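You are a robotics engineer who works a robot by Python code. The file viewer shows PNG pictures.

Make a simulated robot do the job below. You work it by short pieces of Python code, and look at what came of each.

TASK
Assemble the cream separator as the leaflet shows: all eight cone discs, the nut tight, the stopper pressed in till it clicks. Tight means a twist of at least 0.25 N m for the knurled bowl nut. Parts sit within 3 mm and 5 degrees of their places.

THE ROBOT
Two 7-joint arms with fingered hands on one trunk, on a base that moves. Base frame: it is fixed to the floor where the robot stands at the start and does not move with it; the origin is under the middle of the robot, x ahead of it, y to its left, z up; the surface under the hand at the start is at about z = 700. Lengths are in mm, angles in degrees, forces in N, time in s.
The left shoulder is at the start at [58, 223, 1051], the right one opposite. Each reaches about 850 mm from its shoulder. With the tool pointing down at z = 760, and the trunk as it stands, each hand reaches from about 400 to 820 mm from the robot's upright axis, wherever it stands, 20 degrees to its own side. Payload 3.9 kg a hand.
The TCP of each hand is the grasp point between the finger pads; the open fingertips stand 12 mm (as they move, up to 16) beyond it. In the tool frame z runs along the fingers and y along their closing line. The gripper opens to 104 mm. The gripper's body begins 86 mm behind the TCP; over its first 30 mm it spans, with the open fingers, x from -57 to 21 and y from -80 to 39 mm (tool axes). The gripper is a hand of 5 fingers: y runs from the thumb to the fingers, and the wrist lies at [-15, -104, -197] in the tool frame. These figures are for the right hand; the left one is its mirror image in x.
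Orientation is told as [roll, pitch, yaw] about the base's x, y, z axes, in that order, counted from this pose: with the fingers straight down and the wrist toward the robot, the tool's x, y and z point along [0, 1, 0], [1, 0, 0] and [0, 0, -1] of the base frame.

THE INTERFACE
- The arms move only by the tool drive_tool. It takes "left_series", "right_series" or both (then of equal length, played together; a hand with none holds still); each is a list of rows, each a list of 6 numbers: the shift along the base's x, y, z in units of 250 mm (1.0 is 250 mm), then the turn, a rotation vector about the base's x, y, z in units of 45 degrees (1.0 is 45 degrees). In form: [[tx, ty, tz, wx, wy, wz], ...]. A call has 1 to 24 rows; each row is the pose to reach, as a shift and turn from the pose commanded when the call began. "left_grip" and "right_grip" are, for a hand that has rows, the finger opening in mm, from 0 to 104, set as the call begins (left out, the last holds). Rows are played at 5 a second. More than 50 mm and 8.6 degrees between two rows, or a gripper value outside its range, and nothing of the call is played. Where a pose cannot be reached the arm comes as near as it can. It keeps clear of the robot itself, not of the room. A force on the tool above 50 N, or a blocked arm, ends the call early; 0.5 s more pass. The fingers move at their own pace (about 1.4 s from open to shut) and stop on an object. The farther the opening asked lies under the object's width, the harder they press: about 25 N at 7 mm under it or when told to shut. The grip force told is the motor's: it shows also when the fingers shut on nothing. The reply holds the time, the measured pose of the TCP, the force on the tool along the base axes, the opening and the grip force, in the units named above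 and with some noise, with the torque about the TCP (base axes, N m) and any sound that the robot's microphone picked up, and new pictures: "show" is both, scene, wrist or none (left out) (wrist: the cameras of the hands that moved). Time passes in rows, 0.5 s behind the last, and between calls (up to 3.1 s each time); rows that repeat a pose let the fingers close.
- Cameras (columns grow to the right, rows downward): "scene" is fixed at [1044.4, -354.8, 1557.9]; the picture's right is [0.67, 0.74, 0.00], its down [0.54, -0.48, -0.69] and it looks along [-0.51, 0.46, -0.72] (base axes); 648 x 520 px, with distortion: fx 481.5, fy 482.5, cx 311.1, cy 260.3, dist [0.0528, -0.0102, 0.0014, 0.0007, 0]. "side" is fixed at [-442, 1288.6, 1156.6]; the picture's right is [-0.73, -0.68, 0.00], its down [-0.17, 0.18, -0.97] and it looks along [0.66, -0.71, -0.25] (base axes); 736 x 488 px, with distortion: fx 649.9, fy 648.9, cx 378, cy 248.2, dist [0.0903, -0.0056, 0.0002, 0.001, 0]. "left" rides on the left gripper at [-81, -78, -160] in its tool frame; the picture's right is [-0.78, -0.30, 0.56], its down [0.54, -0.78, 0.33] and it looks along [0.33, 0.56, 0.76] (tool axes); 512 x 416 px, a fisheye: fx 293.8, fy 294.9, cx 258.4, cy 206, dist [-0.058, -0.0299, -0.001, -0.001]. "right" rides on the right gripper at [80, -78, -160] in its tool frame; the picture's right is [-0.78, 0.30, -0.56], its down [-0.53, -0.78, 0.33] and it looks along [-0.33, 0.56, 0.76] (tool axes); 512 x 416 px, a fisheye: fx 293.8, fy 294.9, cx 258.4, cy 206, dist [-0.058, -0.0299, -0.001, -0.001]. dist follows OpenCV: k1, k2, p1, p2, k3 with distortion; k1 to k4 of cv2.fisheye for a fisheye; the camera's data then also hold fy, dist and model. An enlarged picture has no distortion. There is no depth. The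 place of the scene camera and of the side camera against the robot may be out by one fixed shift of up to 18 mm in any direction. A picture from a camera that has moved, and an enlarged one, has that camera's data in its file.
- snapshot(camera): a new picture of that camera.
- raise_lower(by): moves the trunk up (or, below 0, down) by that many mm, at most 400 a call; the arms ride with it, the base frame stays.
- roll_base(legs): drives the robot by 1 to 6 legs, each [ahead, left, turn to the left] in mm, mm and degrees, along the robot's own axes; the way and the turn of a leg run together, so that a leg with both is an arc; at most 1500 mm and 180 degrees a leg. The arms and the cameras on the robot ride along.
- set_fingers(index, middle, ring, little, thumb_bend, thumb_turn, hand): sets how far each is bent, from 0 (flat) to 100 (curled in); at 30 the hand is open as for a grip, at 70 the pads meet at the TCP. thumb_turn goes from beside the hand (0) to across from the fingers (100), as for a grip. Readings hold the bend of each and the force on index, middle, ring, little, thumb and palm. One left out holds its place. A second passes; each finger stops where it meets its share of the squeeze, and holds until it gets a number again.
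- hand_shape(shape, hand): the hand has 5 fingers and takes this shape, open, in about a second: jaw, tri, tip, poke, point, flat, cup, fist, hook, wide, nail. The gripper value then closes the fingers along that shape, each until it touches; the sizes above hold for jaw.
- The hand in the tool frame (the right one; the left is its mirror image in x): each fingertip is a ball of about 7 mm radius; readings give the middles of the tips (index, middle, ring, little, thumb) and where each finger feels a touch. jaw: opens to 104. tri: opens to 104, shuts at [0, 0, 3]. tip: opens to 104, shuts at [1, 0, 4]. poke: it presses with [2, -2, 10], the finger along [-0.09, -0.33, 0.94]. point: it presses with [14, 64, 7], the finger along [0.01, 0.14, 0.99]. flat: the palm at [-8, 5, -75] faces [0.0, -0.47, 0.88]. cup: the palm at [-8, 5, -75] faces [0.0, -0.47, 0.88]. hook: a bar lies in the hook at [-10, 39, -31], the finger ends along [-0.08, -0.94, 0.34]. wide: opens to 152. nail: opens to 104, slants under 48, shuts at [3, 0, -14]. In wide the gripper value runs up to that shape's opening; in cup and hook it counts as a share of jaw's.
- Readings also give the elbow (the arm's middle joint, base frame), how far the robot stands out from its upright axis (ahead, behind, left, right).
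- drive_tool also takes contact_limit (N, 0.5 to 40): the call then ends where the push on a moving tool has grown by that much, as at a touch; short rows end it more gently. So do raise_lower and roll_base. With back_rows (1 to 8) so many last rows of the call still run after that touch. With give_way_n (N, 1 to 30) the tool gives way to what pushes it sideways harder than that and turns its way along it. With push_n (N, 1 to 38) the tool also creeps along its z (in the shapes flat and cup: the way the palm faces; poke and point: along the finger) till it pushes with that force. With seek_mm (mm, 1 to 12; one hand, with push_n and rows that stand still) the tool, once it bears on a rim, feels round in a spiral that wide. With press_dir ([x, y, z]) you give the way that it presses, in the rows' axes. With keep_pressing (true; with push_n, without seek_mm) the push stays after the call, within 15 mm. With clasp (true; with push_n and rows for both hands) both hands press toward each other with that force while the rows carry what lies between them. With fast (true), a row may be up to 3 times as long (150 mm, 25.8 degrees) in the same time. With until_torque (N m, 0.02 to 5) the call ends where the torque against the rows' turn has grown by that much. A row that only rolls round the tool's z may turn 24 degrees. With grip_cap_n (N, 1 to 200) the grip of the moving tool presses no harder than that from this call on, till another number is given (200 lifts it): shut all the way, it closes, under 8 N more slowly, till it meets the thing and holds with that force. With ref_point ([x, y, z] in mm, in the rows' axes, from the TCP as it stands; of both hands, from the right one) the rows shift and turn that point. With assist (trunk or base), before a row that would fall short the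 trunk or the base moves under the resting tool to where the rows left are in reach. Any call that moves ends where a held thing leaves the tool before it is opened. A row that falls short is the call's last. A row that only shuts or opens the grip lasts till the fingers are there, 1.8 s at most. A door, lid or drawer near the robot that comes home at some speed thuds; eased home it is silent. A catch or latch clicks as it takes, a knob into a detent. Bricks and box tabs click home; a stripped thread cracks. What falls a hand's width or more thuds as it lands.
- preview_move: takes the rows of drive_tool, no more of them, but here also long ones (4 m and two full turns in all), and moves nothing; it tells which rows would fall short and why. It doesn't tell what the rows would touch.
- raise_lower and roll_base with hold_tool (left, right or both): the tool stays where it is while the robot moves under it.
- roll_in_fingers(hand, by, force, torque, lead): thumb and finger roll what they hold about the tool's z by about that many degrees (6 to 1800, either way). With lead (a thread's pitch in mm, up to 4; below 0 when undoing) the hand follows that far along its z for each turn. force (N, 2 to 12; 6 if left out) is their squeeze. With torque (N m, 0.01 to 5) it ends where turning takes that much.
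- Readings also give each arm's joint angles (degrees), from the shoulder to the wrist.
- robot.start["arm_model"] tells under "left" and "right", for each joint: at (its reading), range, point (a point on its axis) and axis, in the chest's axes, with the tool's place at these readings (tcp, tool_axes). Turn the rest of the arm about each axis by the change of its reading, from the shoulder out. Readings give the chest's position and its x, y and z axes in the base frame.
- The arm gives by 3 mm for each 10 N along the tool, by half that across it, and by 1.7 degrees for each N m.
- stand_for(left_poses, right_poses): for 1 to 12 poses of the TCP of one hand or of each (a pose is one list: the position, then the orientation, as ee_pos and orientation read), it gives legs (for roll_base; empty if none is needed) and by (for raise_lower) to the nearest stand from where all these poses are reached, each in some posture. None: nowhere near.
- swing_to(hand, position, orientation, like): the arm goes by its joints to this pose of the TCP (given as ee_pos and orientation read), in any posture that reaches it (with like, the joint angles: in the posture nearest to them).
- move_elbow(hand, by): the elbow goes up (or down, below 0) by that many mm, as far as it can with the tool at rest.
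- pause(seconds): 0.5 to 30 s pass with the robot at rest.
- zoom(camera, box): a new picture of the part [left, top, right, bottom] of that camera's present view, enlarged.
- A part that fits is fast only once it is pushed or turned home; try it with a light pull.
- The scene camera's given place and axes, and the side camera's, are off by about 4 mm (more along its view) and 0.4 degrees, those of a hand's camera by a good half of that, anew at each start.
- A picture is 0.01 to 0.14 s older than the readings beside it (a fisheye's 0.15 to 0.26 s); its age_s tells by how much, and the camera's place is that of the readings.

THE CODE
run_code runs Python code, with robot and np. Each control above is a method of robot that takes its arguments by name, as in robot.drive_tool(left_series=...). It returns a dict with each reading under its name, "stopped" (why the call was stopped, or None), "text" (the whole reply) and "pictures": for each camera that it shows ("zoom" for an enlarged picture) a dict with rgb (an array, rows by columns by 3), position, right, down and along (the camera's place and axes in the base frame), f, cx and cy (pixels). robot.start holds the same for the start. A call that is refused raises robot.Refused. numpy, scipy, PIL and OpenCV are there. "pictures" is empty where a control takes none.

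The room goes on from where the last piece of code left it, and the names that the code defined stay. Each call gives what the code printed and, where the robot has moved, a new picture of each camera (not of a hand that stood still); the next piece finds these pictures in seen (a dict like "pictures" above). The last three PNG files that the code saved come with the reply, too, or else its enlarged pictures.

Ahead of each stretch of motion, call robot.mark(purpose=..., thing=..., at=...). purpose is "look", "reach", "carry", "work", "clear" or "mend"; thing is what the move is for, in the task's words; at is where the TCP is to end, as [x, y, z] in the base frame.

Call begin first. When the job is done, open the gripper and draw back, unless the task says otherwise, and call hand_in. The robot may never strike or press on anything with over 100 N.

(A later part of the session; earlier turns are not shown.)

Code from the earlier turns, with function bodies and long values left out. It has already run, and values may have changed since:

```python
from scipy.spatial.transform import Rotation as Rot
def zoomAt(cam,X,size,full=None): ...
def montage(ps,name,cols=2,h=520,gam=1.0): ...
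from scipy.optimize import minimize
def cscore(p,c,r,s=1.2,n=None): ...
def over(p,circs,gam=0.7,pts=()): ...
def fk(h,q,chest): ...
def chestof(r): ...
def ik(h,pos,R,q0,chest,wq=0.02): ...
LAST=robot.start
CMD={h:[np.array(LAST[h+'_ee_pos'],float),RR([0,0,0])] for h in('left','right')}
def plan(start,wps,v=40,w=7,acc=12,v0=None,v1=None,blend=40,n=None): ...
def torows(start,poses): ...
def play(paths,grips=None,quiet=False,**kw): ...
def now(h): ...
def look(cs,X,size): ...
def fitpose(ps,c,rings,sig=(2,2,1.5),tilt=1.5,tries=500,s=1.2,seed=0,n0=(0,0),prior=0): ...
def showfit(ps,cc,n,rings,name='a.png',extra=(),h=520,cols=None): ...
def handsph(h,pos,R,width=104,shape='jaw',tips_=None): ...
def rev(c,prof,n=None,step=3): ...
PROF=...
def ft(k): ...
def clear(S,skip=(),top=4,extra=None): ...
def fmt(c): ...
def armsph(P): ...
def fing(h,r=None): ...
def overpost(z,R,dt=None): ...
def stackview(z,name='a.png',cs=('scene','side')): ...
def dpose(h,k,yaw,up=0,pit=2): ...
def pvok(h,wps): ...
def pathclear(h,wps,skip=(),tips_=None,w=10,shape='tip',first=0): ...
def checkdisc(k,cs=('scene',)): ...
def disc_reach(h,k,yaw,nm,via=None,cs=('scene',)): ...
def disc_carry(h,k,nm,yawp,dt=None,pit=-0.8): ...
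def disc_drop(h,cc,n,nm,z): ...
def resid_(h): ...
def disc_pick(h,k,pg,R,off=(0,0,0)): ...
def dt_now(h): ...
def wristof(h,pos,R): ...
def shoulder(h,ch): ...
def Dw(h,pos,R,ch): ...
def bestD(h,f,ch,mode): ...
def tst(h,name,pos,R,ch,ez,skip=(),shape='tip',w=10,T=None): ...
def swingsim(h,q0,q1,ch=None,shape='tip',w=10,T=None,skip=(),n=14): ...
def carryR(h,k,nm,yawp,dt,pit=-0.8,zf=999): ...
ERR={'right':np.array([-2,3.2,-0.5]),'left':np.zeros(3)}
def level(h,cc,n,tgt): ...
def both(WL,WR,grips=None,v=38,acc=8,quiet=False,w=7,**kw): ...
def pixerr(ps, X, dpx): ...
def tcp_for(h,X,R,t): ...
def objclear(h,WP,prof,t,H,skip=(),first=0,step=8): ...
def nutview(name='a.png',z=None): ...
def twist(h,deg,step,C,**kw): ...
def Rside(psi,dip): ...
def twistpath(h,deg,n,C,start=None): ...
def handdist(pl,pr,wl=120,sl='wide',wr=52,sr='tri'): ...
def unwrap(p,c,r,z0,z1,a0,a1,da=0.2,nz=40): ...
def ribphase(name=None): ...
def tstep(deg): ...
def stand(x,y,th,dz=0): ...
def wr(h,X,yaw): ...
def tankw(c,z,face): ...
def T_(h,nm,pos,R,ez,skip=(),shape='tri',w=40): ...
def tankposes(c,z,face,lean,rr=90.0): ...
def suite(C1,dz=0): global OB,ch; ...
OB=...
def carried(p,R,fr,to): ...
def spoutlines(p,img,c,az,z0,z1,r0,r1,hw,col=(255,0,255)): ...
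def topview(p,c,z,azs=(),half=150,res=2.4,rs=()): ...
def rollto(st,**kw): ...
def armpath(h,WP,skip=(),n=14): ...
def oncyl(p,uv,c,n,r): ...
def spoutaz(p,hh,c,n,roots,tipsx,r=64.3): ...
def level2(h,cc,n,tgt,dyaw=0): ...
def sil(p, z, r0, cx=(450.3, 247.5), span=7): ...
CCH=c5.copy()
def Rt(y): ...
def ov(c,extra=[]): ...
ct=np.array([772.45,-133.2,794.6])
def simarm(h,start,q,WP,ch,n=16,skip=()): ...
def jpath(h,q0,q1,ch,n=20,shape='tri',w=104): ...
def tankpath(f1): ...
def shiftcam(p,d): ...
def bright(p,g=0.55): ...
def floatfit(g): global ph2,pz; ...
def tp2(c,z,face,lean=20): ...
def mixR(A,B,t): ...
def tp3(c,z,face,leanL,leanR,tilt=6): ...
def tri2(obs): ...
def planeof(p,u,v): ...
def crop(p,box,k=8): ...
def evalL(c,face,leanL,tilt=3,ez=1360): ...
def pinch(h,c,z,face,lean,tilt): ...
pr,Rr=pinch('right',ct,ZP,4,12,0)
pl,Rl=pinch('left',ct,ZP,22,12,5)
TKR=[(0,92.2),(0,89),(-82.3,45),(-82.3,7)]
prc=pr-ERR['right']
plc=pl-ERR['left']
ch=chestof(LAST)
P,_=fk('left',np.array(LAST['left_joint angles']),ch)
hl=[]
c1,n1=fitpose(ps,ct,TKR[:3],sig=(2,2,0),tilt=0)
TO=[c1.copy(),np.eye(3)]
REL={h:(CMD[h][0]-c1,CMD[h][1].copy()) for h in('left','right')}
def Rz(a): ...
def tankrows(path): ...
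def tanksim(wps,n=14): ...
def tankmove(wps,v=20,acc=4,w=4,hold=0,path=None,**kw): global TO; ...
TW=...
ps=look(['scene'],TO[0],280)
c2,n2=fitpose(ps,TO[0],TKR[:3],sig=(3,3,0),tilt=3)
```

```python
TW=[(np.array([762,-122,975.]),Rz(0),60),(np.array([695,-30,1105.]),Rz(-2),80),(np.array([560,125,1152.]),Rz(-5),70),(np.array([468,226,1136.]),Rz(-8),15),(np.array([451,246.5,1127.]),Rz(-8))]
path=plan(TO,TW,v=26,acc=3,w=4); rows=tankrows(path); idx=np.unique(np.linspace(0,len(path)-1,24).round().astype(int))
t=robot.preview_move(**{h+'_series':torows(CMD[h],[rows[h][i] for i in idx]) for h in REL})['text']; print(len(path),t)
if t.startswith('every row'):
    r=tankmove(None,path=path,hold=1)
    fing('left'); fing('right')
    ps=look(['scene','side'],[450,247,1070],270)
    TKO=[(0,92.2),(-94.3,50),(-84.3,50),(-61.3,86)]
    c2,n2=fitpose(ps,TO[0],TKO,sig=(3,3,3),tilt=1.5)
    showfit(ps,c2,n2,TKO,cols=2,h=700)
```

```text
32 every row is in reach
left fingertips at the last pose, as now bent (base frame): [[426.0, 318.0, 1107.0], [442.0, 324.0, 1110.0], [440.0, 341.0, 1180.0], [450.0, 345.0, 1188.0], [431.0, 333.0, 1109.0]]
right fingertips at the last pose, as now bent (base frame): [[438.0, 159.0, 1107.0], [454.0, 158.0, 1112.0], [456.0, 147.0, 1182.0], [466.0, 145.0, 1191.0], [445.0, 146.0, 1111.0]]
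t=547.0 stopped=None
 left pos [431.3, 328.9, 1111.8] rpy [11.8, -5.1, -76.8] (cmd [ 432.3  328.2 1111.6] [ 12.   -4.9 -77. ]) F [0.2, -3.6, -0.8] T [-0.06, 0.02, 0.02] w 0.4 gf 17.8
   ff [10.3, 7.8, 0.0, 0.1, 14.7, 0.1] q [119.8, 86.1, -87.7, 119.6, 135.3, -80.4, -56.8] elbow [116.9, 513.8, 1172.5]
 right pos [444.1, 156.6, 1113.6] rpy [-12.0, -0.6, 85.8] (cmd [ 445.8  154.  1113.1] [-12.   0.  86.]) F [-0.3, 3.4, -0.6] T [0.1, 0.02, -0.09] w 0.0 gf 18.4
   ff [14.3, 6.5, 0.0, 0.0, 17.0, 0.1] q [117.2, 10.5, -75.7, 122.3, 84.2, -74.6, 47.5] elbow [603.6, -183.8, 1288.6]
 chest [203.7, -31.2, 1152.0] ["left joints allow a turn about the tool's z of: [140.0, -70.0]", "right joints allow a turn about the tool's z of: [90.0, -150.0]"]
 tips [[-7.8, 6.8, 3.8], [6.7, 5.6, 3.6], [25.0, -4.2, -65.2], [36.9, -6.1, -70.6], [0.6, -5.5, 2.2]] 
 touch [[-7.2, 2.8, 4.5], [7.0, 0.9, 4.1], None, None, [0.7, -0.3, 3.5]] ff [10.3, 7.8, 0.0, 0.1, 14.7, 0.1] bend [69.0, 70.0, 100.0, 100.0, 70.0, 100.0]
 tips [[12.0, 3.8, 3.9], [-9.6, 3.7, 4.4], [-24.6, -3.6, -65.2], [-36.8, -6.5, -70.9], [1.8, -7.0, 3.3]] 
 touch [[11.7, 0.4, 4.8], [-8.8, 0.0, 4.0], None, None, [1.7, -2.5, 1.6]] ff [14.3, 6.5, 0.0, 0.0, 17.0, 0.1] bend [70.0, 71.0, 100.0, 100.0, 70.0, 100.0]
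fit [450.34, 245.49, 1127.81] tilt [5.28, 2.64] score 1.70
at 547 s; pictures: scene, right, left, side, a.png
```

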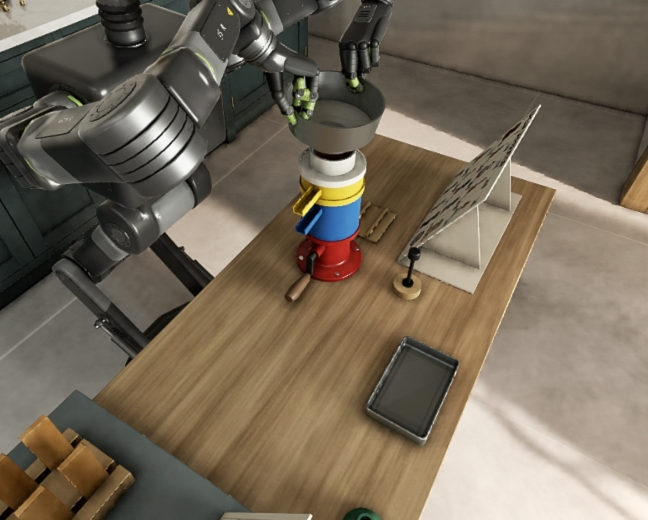

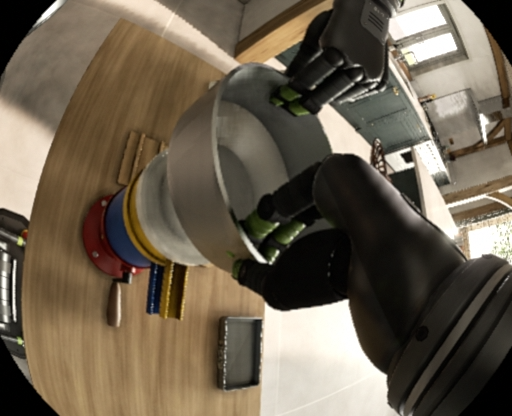

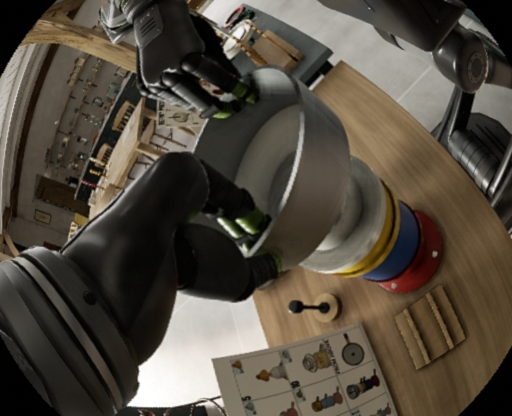

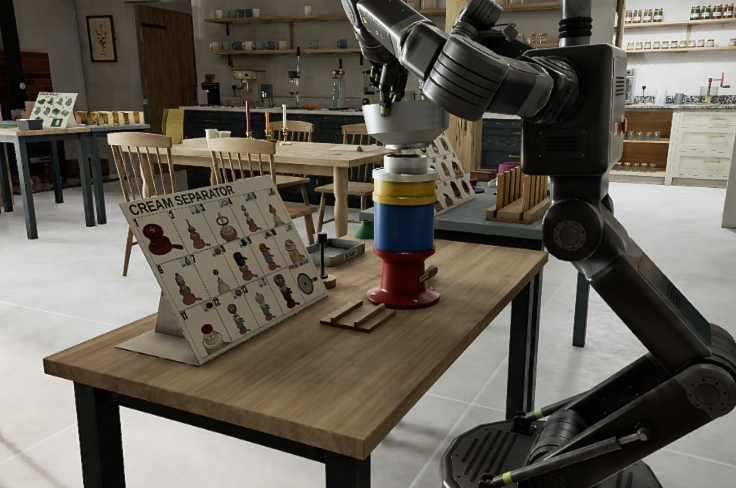

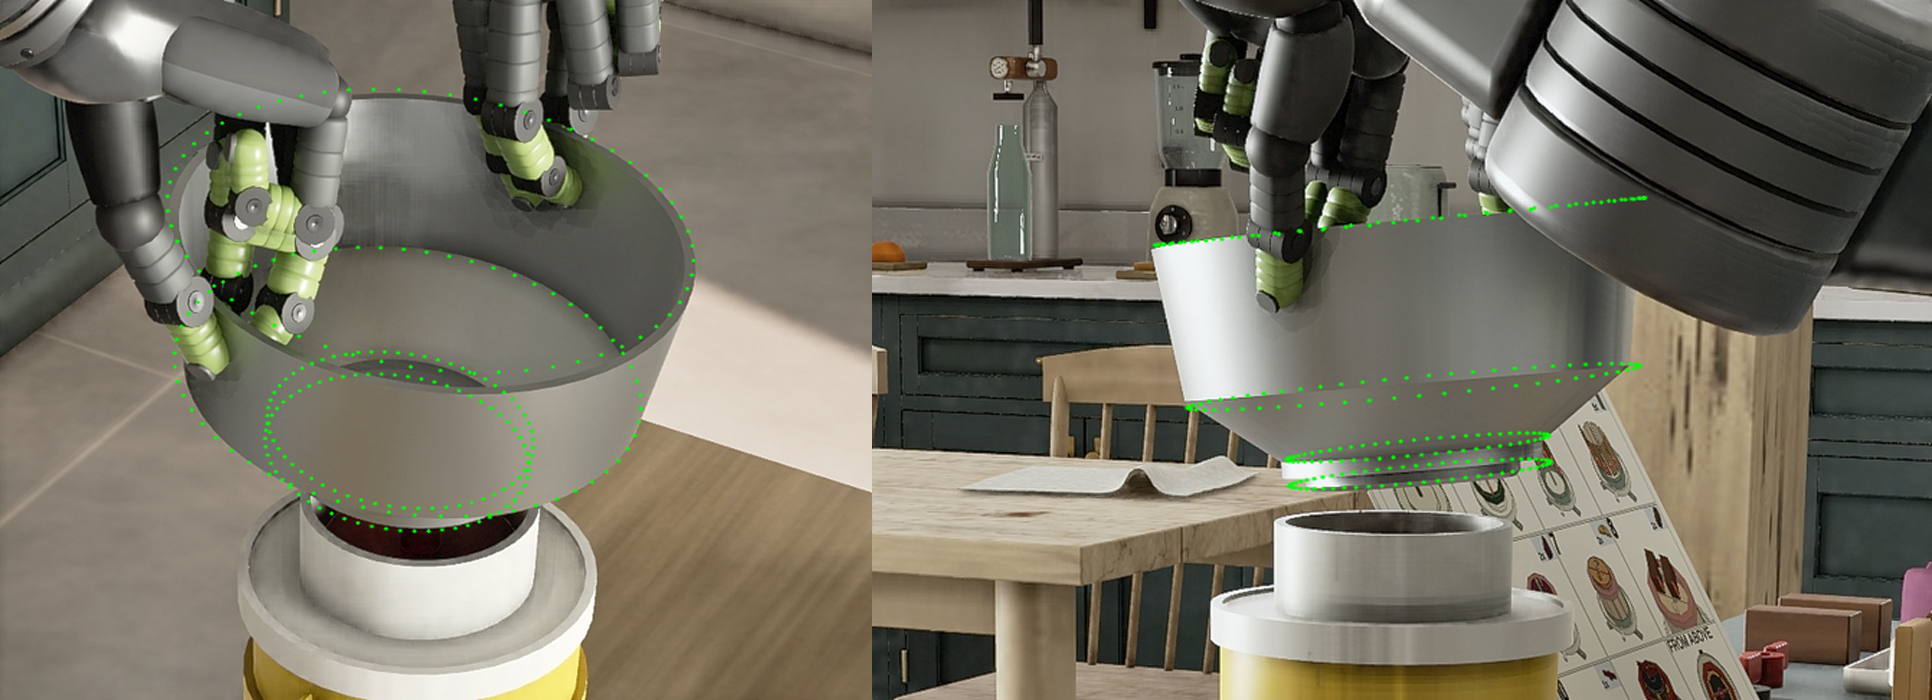

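```python
pf=look(['side'],[448,246,1035],110)[0]
TKO=[(0,92.2),(-94.3,50),(-61.3,86)]
psb=[bright(ps[0],0.7),ps[1]]
best=None
for n0 in((4,1.5),(5,2.5),(5,0.5),(6,1)):
    c_,n_=fitpose(psb,[451,245.5,1127],TKO,sig=(2,2,1.5),tilt=1.0,n0=n0,tries=500)
c2,n2=fitpose(psb,[451,245.5,1127],[(0,92.2),(0,89),(-61.3,86),(-61.3,83)],sig=(2,2,1.5),tilt=1.2,n0=(5,1.5),tries=900)
showfit(psb,c2,n2,TKO,cols=2,h=700)
montage([over(pf,[(c2+n2*dz,r_,n2) for dz,r_ in TKO])],'b.png',cols=1,h=800)
```

```text
fit [448.57, 247.57, 1126.68] tilt [4.72, 1.73] score 1.88
fit [448.61, 247.81, 1126.64] tilt [4.79, 1.82] score 1.89
fit [449.06, 248.58, 1126.64] tilt [4.73, 1.76] score 1.89
fit [449.27, 248.52, 1126.61] tilt [4.78, 1.79] score 1.90
fit [452.89, 243.92, 1126.65] tilt [5.11, 1.86] score 1.92
at 547 s; pictures: a.png, b.png
```

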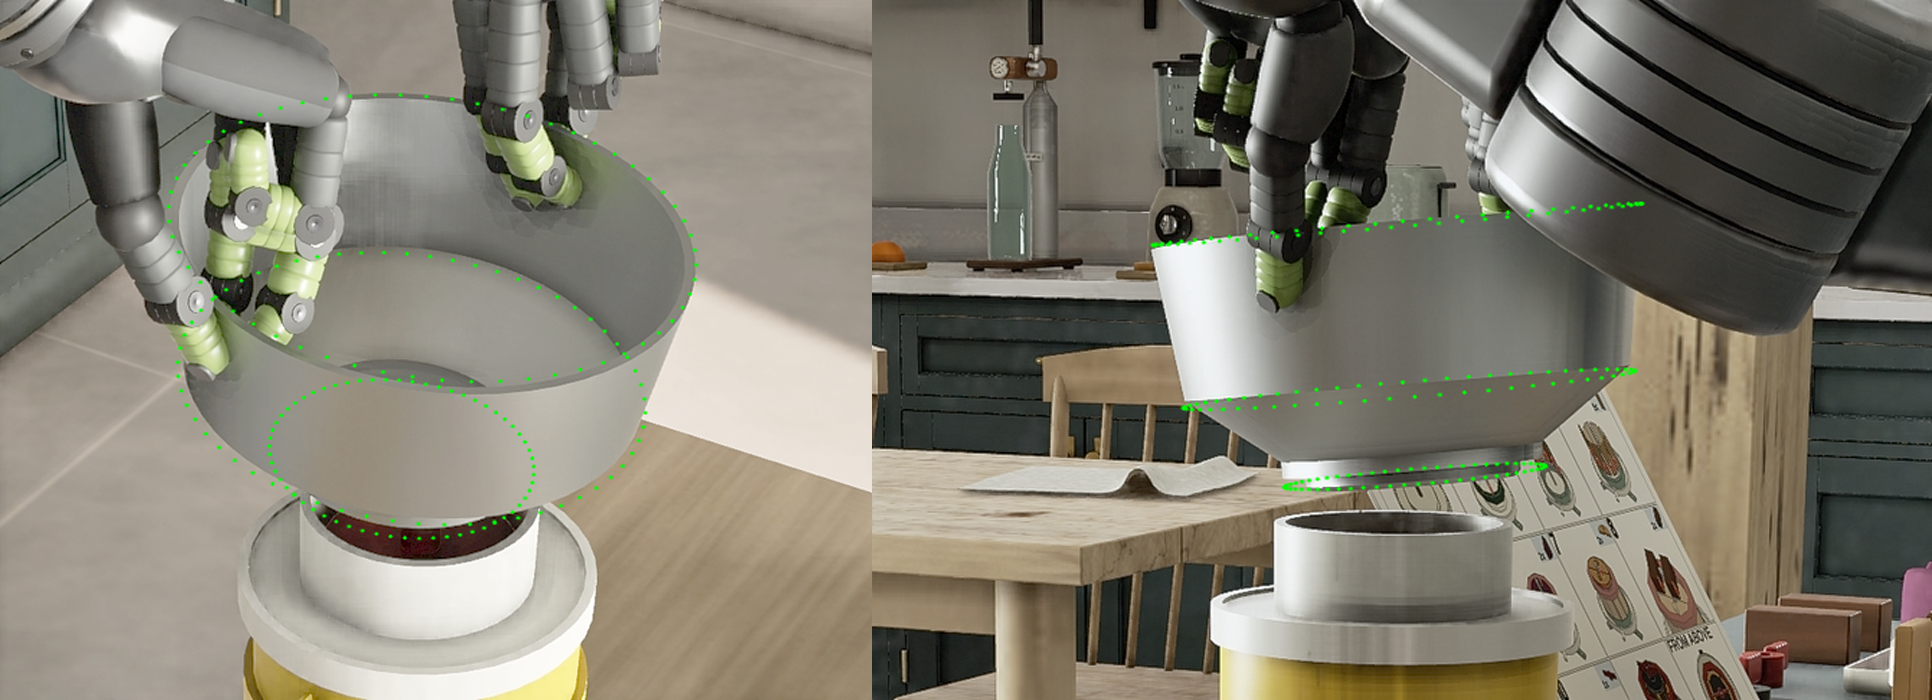

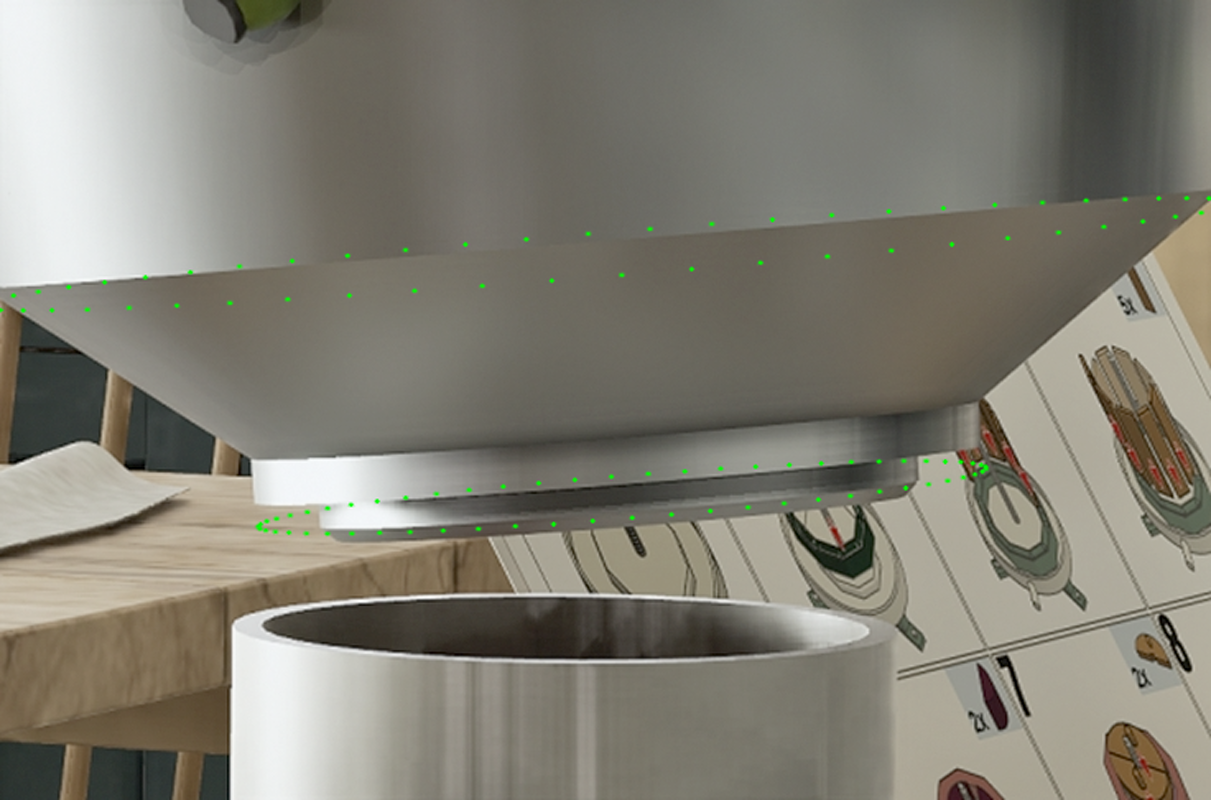

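```python
def fitmulti(items,c,sig=(2,2,1.5),tilt=1.0,n0=(0,0),tries=600,seed=0):
    rng=np.random.default_rng(seed); c=np.array(c,float); sg=np.r_[sig,tilt,tilt]
    def un(u):
        n=np.array([np.tan(np.radians(u[3]+n0[0])),np.tan(np.radians(u[4]+n0[1])),1]); return c+u[:3],n/np.linalg.norm(n)
    N=sum(len(r_) for _,r_ in items)
    def f(u,s):
        cc,n=un(u); return -sum(cscore(p,cc+n*dz,r_,s,n) for p,rings in items for dz,r_ in rings)/N
    U=rng.normal(size=(tries,5))*sg; U[0]=0; Fv=np.array([f(u,3.0) for u in U]); best=None
    for u in U[np.argsort(Fv)[:4]]:
        for ss in (2.5,1.2):
            o=minimize(f,u,args=(ss,),method='Nelder-Mead',options=dict(initial_simplex=np.vstack([u,u+np.eye(5)*0.6]),xatol=0.03,fatol=1e-3)); u=o.x
        if best is None or o.fun<best.fun: best=o
    cc,n=un(best.x); print('fit',cc.round(2).tolist(),'tilt',(best.x[3:]+n0).round(2).tolist(),'foot',(cc-n*92).round(2).tolist(),'score %.2f'%-best.fun); return cc,n
RIM=[(0,92.2),(0,89)]; FOOT=[(-82.6,50),(-88.9,50),(-94.3,39.3)]
prim=look(['scene'],[451,245,1120],190)[0]; pside=look(['side'],[450,246,1078],150)[0]
c2,n2=fitmulti([(bright(prim,0.7),RIM),(pside,[(0,92.2)]+FOOT[:2])],[451,245.5,1126.8],n0=(4.9,1.8))
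TKD=RIM+FOOT+[(-92.3,41.2)]
montage([over(bright(prim,0.7),[(c2+n2*dz,r_,n2) for dz,r_ in RIM]),over(pside,[(c2+n2*dz,r_,n2) for dz,r_ in TKD])],'a.png',cols=2,h=700)
montage([over(pf,[(c2+n2*dz,r_,n2) for dz,r_ in TKD[2:]])],'b.png',cols=1,h=800)
```

```text
fit [452.5, 244.28, 1124.28] tilt [6.21, 0.56] foot [442.55, 243.38, 1032.82] score 2.50
at 547 s; pictures: a.png, b.png
```

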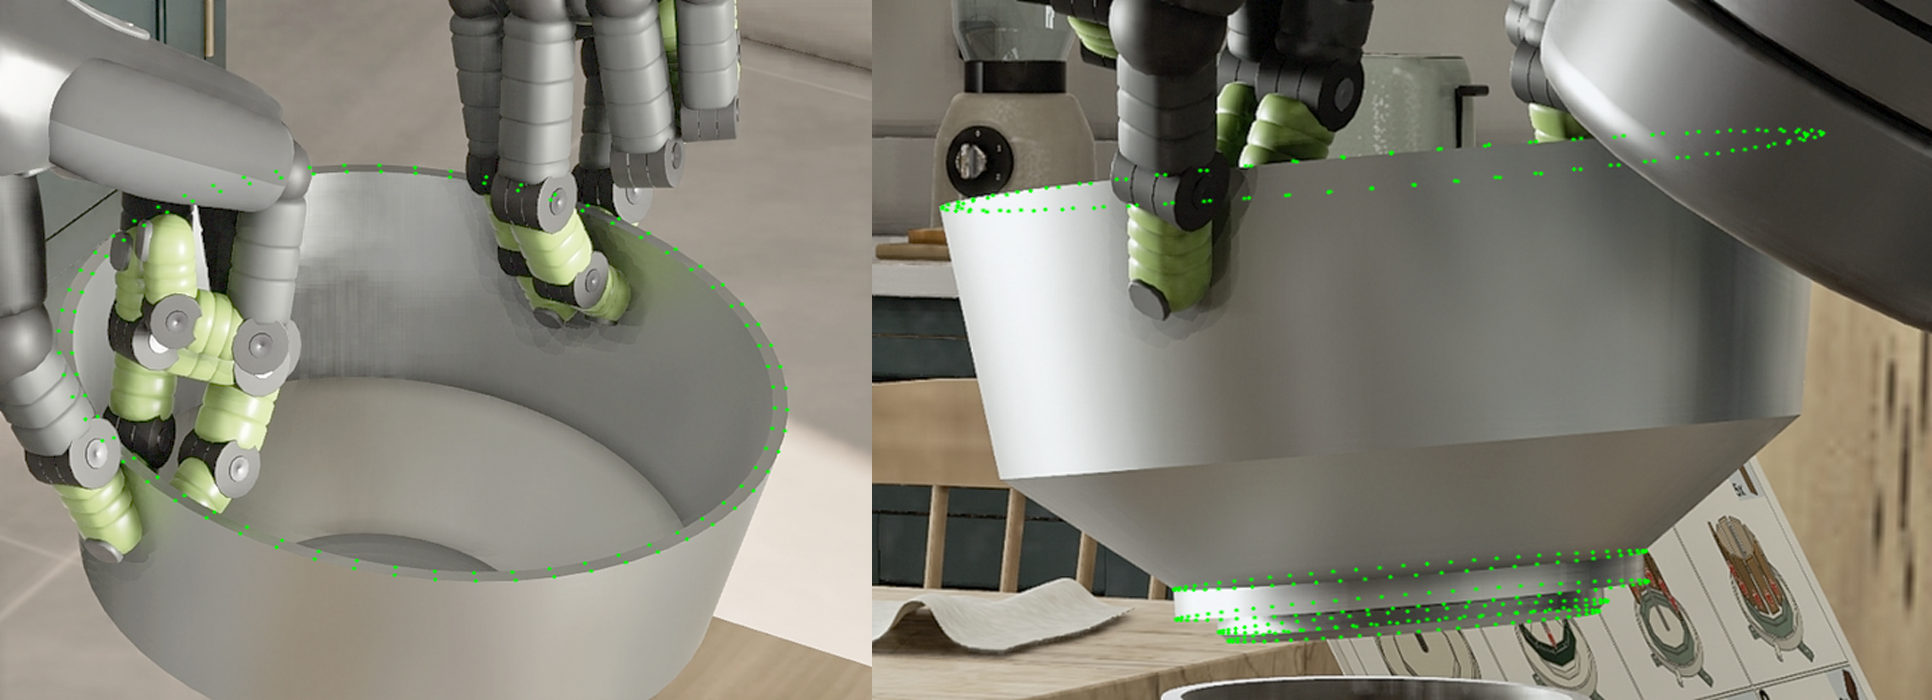

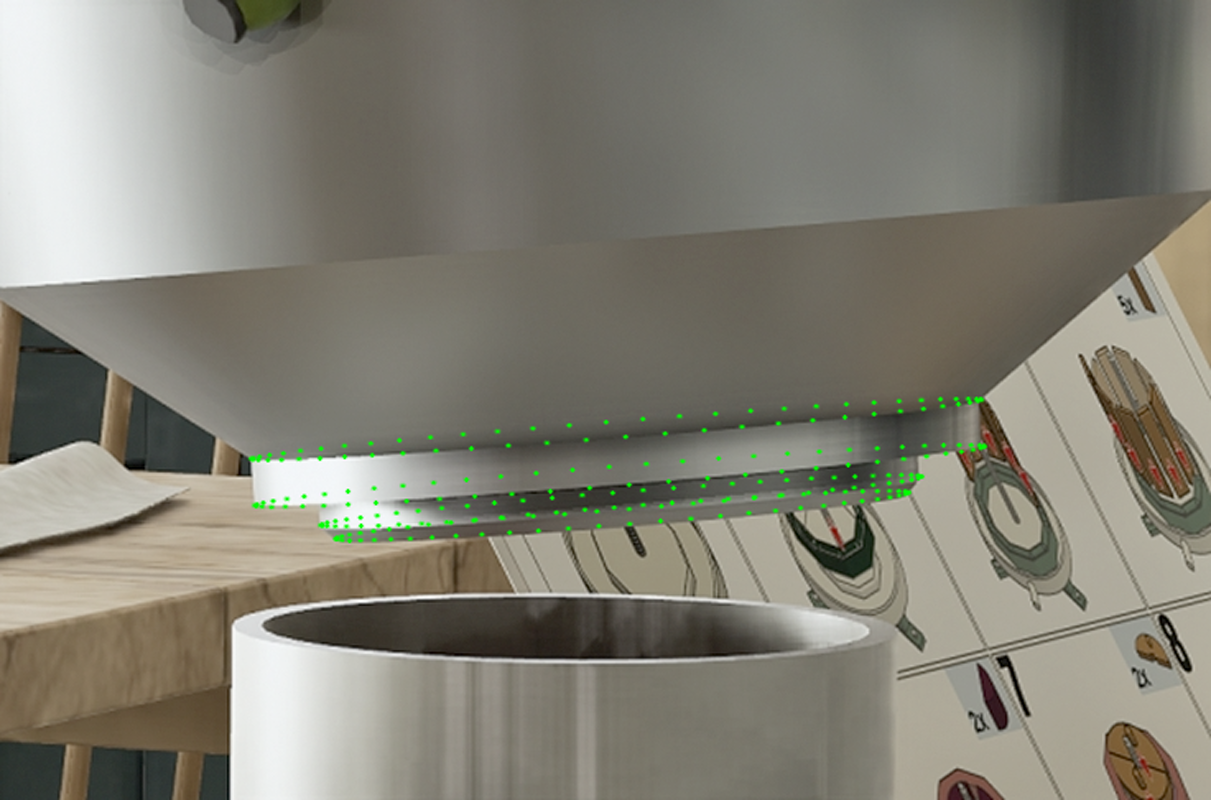

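```python
def tanklevel(cc,n,tgt):
    ax=np.cross(n,[0,0,1]); s=np.linalg.norm(ax); Q=Rot.from_rotvec(ax/max(s,1e-9)*np.arcsin(s)).as_matrix()
    return np.array(tgt,float)+Q@(TO[0]-cc),Q@TO[1]
pT,QT=tanklevel(c2+[0.7,0,0],n2,[CCH[0],CCH[1],1114.8])
robot.mark(purpose='carry',thing='tank',at=(pT+QT@REL['right'][0]-[0,0,11]).tolist())
r=tankmove([(pT+[0,0,6],mixR(TO[1],QT,0.85),3),(pT,QT)],v=6,acc=2,w=2)
fing('left'); fing('right')
def tanklook(g,n0=(0,0)):
    global prim,pside,pf
    prim=look(['scene'],[451,245,g[2]-5],190)[0]; pside=look(['side'],[450,246,g[2]-50],150)[0]; pf=look(['side'],[450,246,1020],80)[0]
    c_,n_=fitmulti([(bright(prim,0.7),[(0,91.9),(0,88.7)]),(pside,[(0,92.2)]+FOOT[:2])],g,n0=n0,sig=(1.5,1.5,1.5),tilt=1)
    montage([over(bright(prim,0.7),[(c_+n_*dz,r_,n_) for dz,r_ in RIM]),over(pside,[(c_+n_*dz,r_,n_) for dz,r_ in TKD[:4]])],'a.png',cols=2,h=700)
    montage([pf['rgb']],'b.png',cols=1,h=700)
    return c_,n_
c3,n3=tanklook([CCH[0],CCH[1],1114.8])
```

```text
t=548.4 stopped=None
 left pos [428.4, 332.0, 1100.6] rpy [17.9, -6.0, -77.7] (cmd [ 430.3  330.3 1100.8] [ 18.3  -5.7 -77.6]) F [0.1, -2.5, -1.6] T [-0.04, 0.05, 0.01] w 0.4 gf 18.1
   ff [10.5, 7.2, 0.1, 0.1, 15.2, 0.0] q [118.6, 90.9, -87.7, 123.5, 133.8, -76.1, -62.2] elbow [90.0, 508.9, 1156.8]
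 right pos [443.0, 158.8, 1103.8] rpy [-18.1, -1.4, 86.1] (cmd [ 443.6  156.2 1102. ] [-18.2  -1.   86.1]) F [0.1, 3.7, -1.5] T [0.09, 0.04, -0.01] w 0.0 gf 18.1
   ff [12.9, 6.4, 0.0, 0.0, 16.9, 0.1] q [119.3, 7.9, -78.1, 124.9, 78.8, -76.1, 50.9] elbow [595.5, -169.7, 1300.3]
 chest [203.5, -31.1, 1152.0] ["left joints allow a turn about the tool's z of: [150.0, -60.0]", "right joints allow a turn about the tool's z of: [60.0, -150.0]"]
 tips [[-7.8, 6.8, 3.8], [7.2, 5.9, 2.9], [25.0, -4.2, -65.2], [36.9, -6.1, -70.6], [0.6, -5.5, 2.2]] 
 touch [[-7.1, 3.0, 3.9], [6.8, 1.4, 4.5], None, None, [1.2, 0.7, 3.5]] ff [10.5, 7.2, 0.1, 0.1, 15.2, 0.0] bend [69.0, 70.0, 100.0, 100.0, 70.0, 100.0]
 tips [[9.7, 3.4, 3.9], [-9.0, 4.2, 4.2], [-24.6, -3.6, -65.2], [-36.8, -6.5, -70.9], [1.1, -6.5, 3.1]] 
 touch [[10.1, 0.1, 4.9], [-9.3, -0.1, 4.3], None, None, [0.7, -2.1, 1.8]] ff [12.9, 6.4, 0.0, 0.0, 16.9, 0.1] bend [70.0, 71.0, 100.0, 100.0, 70.0, 100.0]
fit [449.35, 246.66, 1115.79] tilt [0.14, 0.46] foot [449.12, 245.92, 1023.79] score 2.68
at 548 s; pictures: scene, right, left, side, a.png, b.png
```

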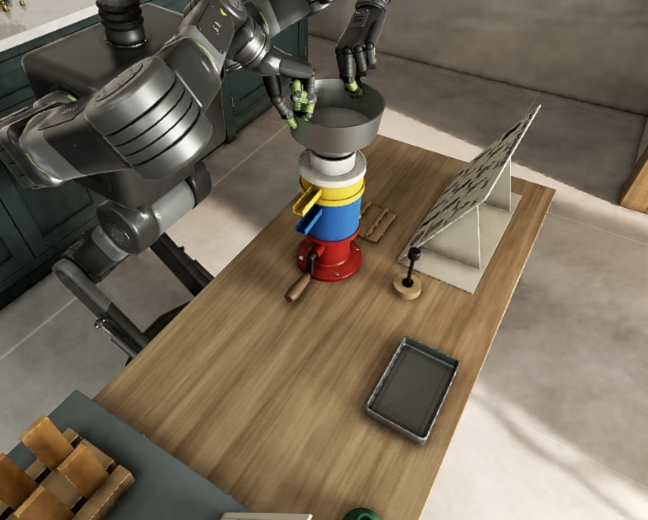

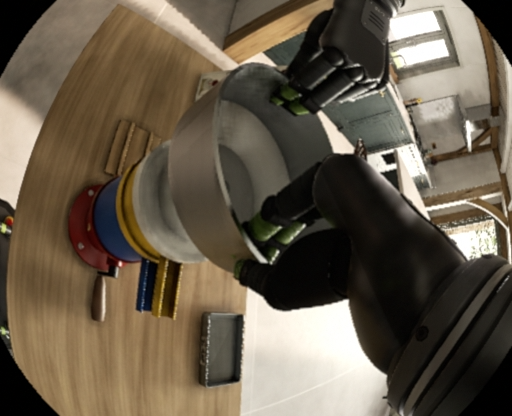

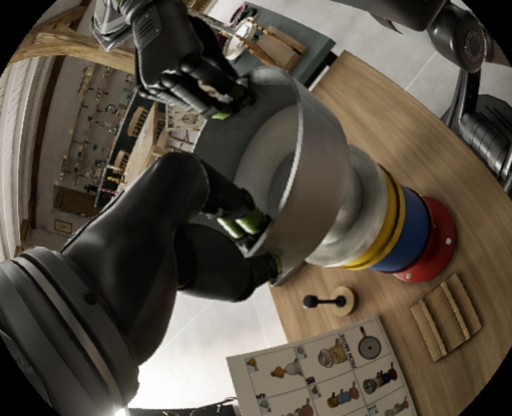

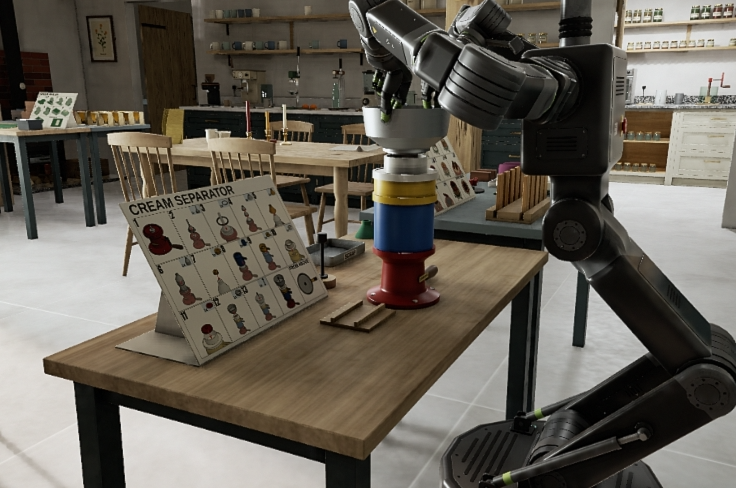

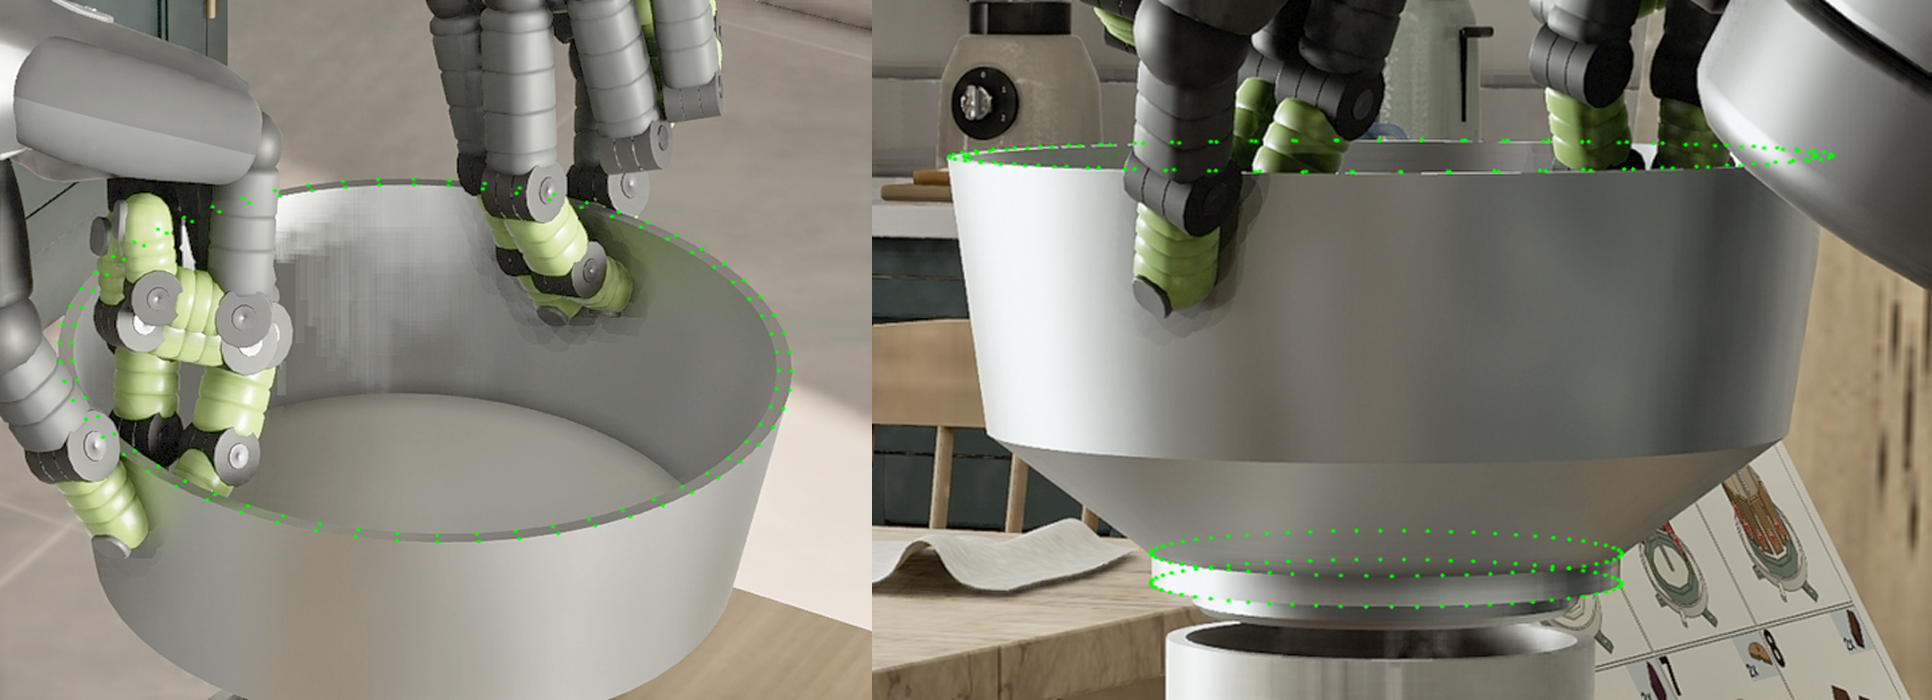

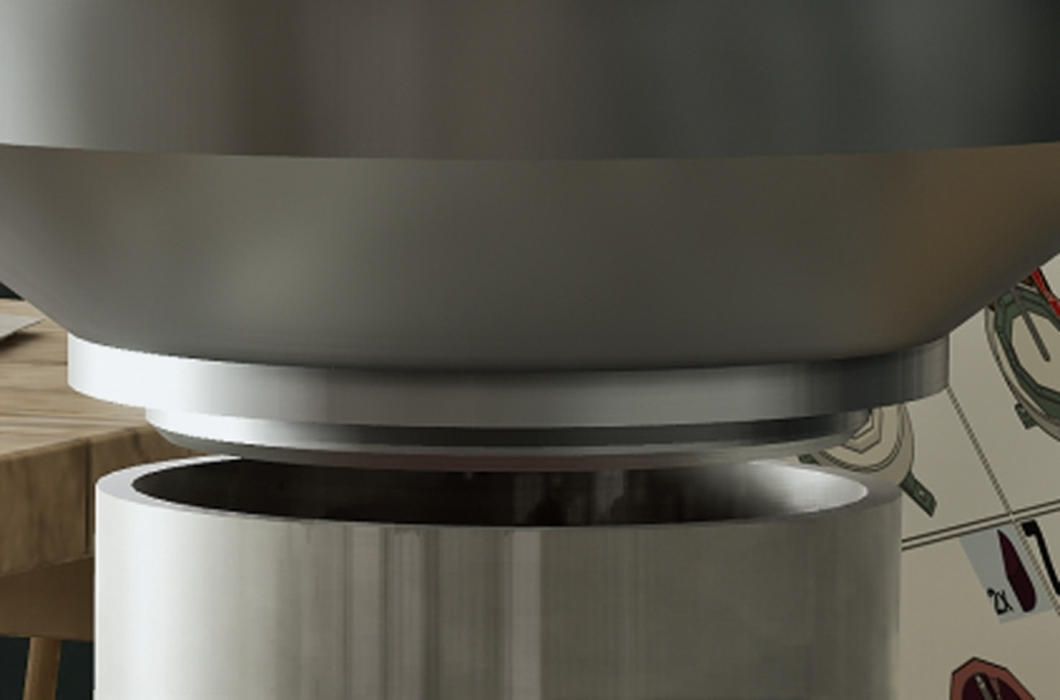

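```python
pT,QT=tanklevel(c3+[-0.25,-0.25,0],n3,[CCH[0]+0.1,CCH[1]+0.2,c3[2]])
path=[(0.5*(TO[0]+pT)+[0,0,-1],mixR(TO[1],QT,0.5)),(pT+[0,0,-2.5],QT)]+[(pT+[0,0,-z],QT) for z in np.arange(4,17,1.3)]
z0=TO[0][2]
r=tankmove(None,path=path,contact_limit=4.5)
fing('left'); fing('right')
c4,n4=tanklook([CCH[0],CCH[1],1104.5])
```

```text
t=551.5 stopped=stopped in row 12 (right hand): the force on the tool changed by as much as was asked; the commanded pose now lies on the row's line, as far along as the tool got
 left pos [430.0, 331.3, 1089.2] rpy [18.5, -5.8, -77.6] (cmd [ 430.   331.3 1089.2] [ 18.5  -5.8 -77.6]) F [0.8, -3.4, -0.7] T [-0.04, 0.02, 0.02] w 0.4 gf 17.5
   ff [9.7, 7.7, 0.1, 0.0, 15.2, 0.0] q [117.3, 91.9, -88.2, 124.6, 132.7, -74.4, -63.4] elbow [87.0, 505.7, 1153.2]
 right pos [441.8, 157.8, 1089.9] rpy [-18.0, -1.9, 85.8] (cmd [ 441.8  157.8 1089.9] [-18.   -1.9  85.8]) F [0.2, 3.7, -0.5] T [0.04, 0.05, -0.12] w 0.0 gf 17.7
   ff [14.6, 5.7, 0.0, 0.0, 17.1, 0.1] q [118.8, 7.9, -80.0, 126.4, 76.4, -74.9, 53.0] elbow [598.6, -170.4, 1294.0]
 chest [203.7, -30.3, 1153.2] ["left joints allow a turn about the tool's z of: [150.0, -50.0]", "right joints allow a turn about the tool's z of: [50.0, -150.0]", "stopped in row 12 (right hand): the force on the tool changed by as much as was asked; the commanded pose now lies on the row's line, as far along as the tool got"]
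 tips [[-7.8, 7.1, 3.3], [6.0, 5.1, 3.0], [25.0, -4.2, -65.2], [36.9, -6.1, -70.6], [0.6, -5.5, 2.2]] 
 touch [[-9.0, 2.9, 4.0], [8.4, 1.5, 2.4], None, None, [-0.7, -2.3, 3.1]] ff [9.7, 7.7, 0.1, 0.0, 15.2, 0.0] bend [70.0, 71.0, 100.0, 100.0, 70.0, 100.0]
 tips [[8.8, 4.2, 3.9], [-9.2, 4.9, 3.3], [-24.6, -3.6, -65.2], [-36.8, -6.5, -70.9], [0.3, -6.8, 3.1]] 
 touch [[9.1, 0.0, 5.3], [-8.5, -0.4, 4.6], None, None, [-0.1, -1.8, 1.3]] ff [14.6, 5.7, 0.0, 0.0, 17.1, 0.1] bend [70.0, 71.0, 100.0, 100.0, 70.0, 100.0]
fit [449.83, 246.54, 1103.84] tilt [0.04, -0.06] foot [449.77, 246.63, 1011.84] score 2.87
at 551 s; pictures: scene, right, left, side, a.png, b.png
```

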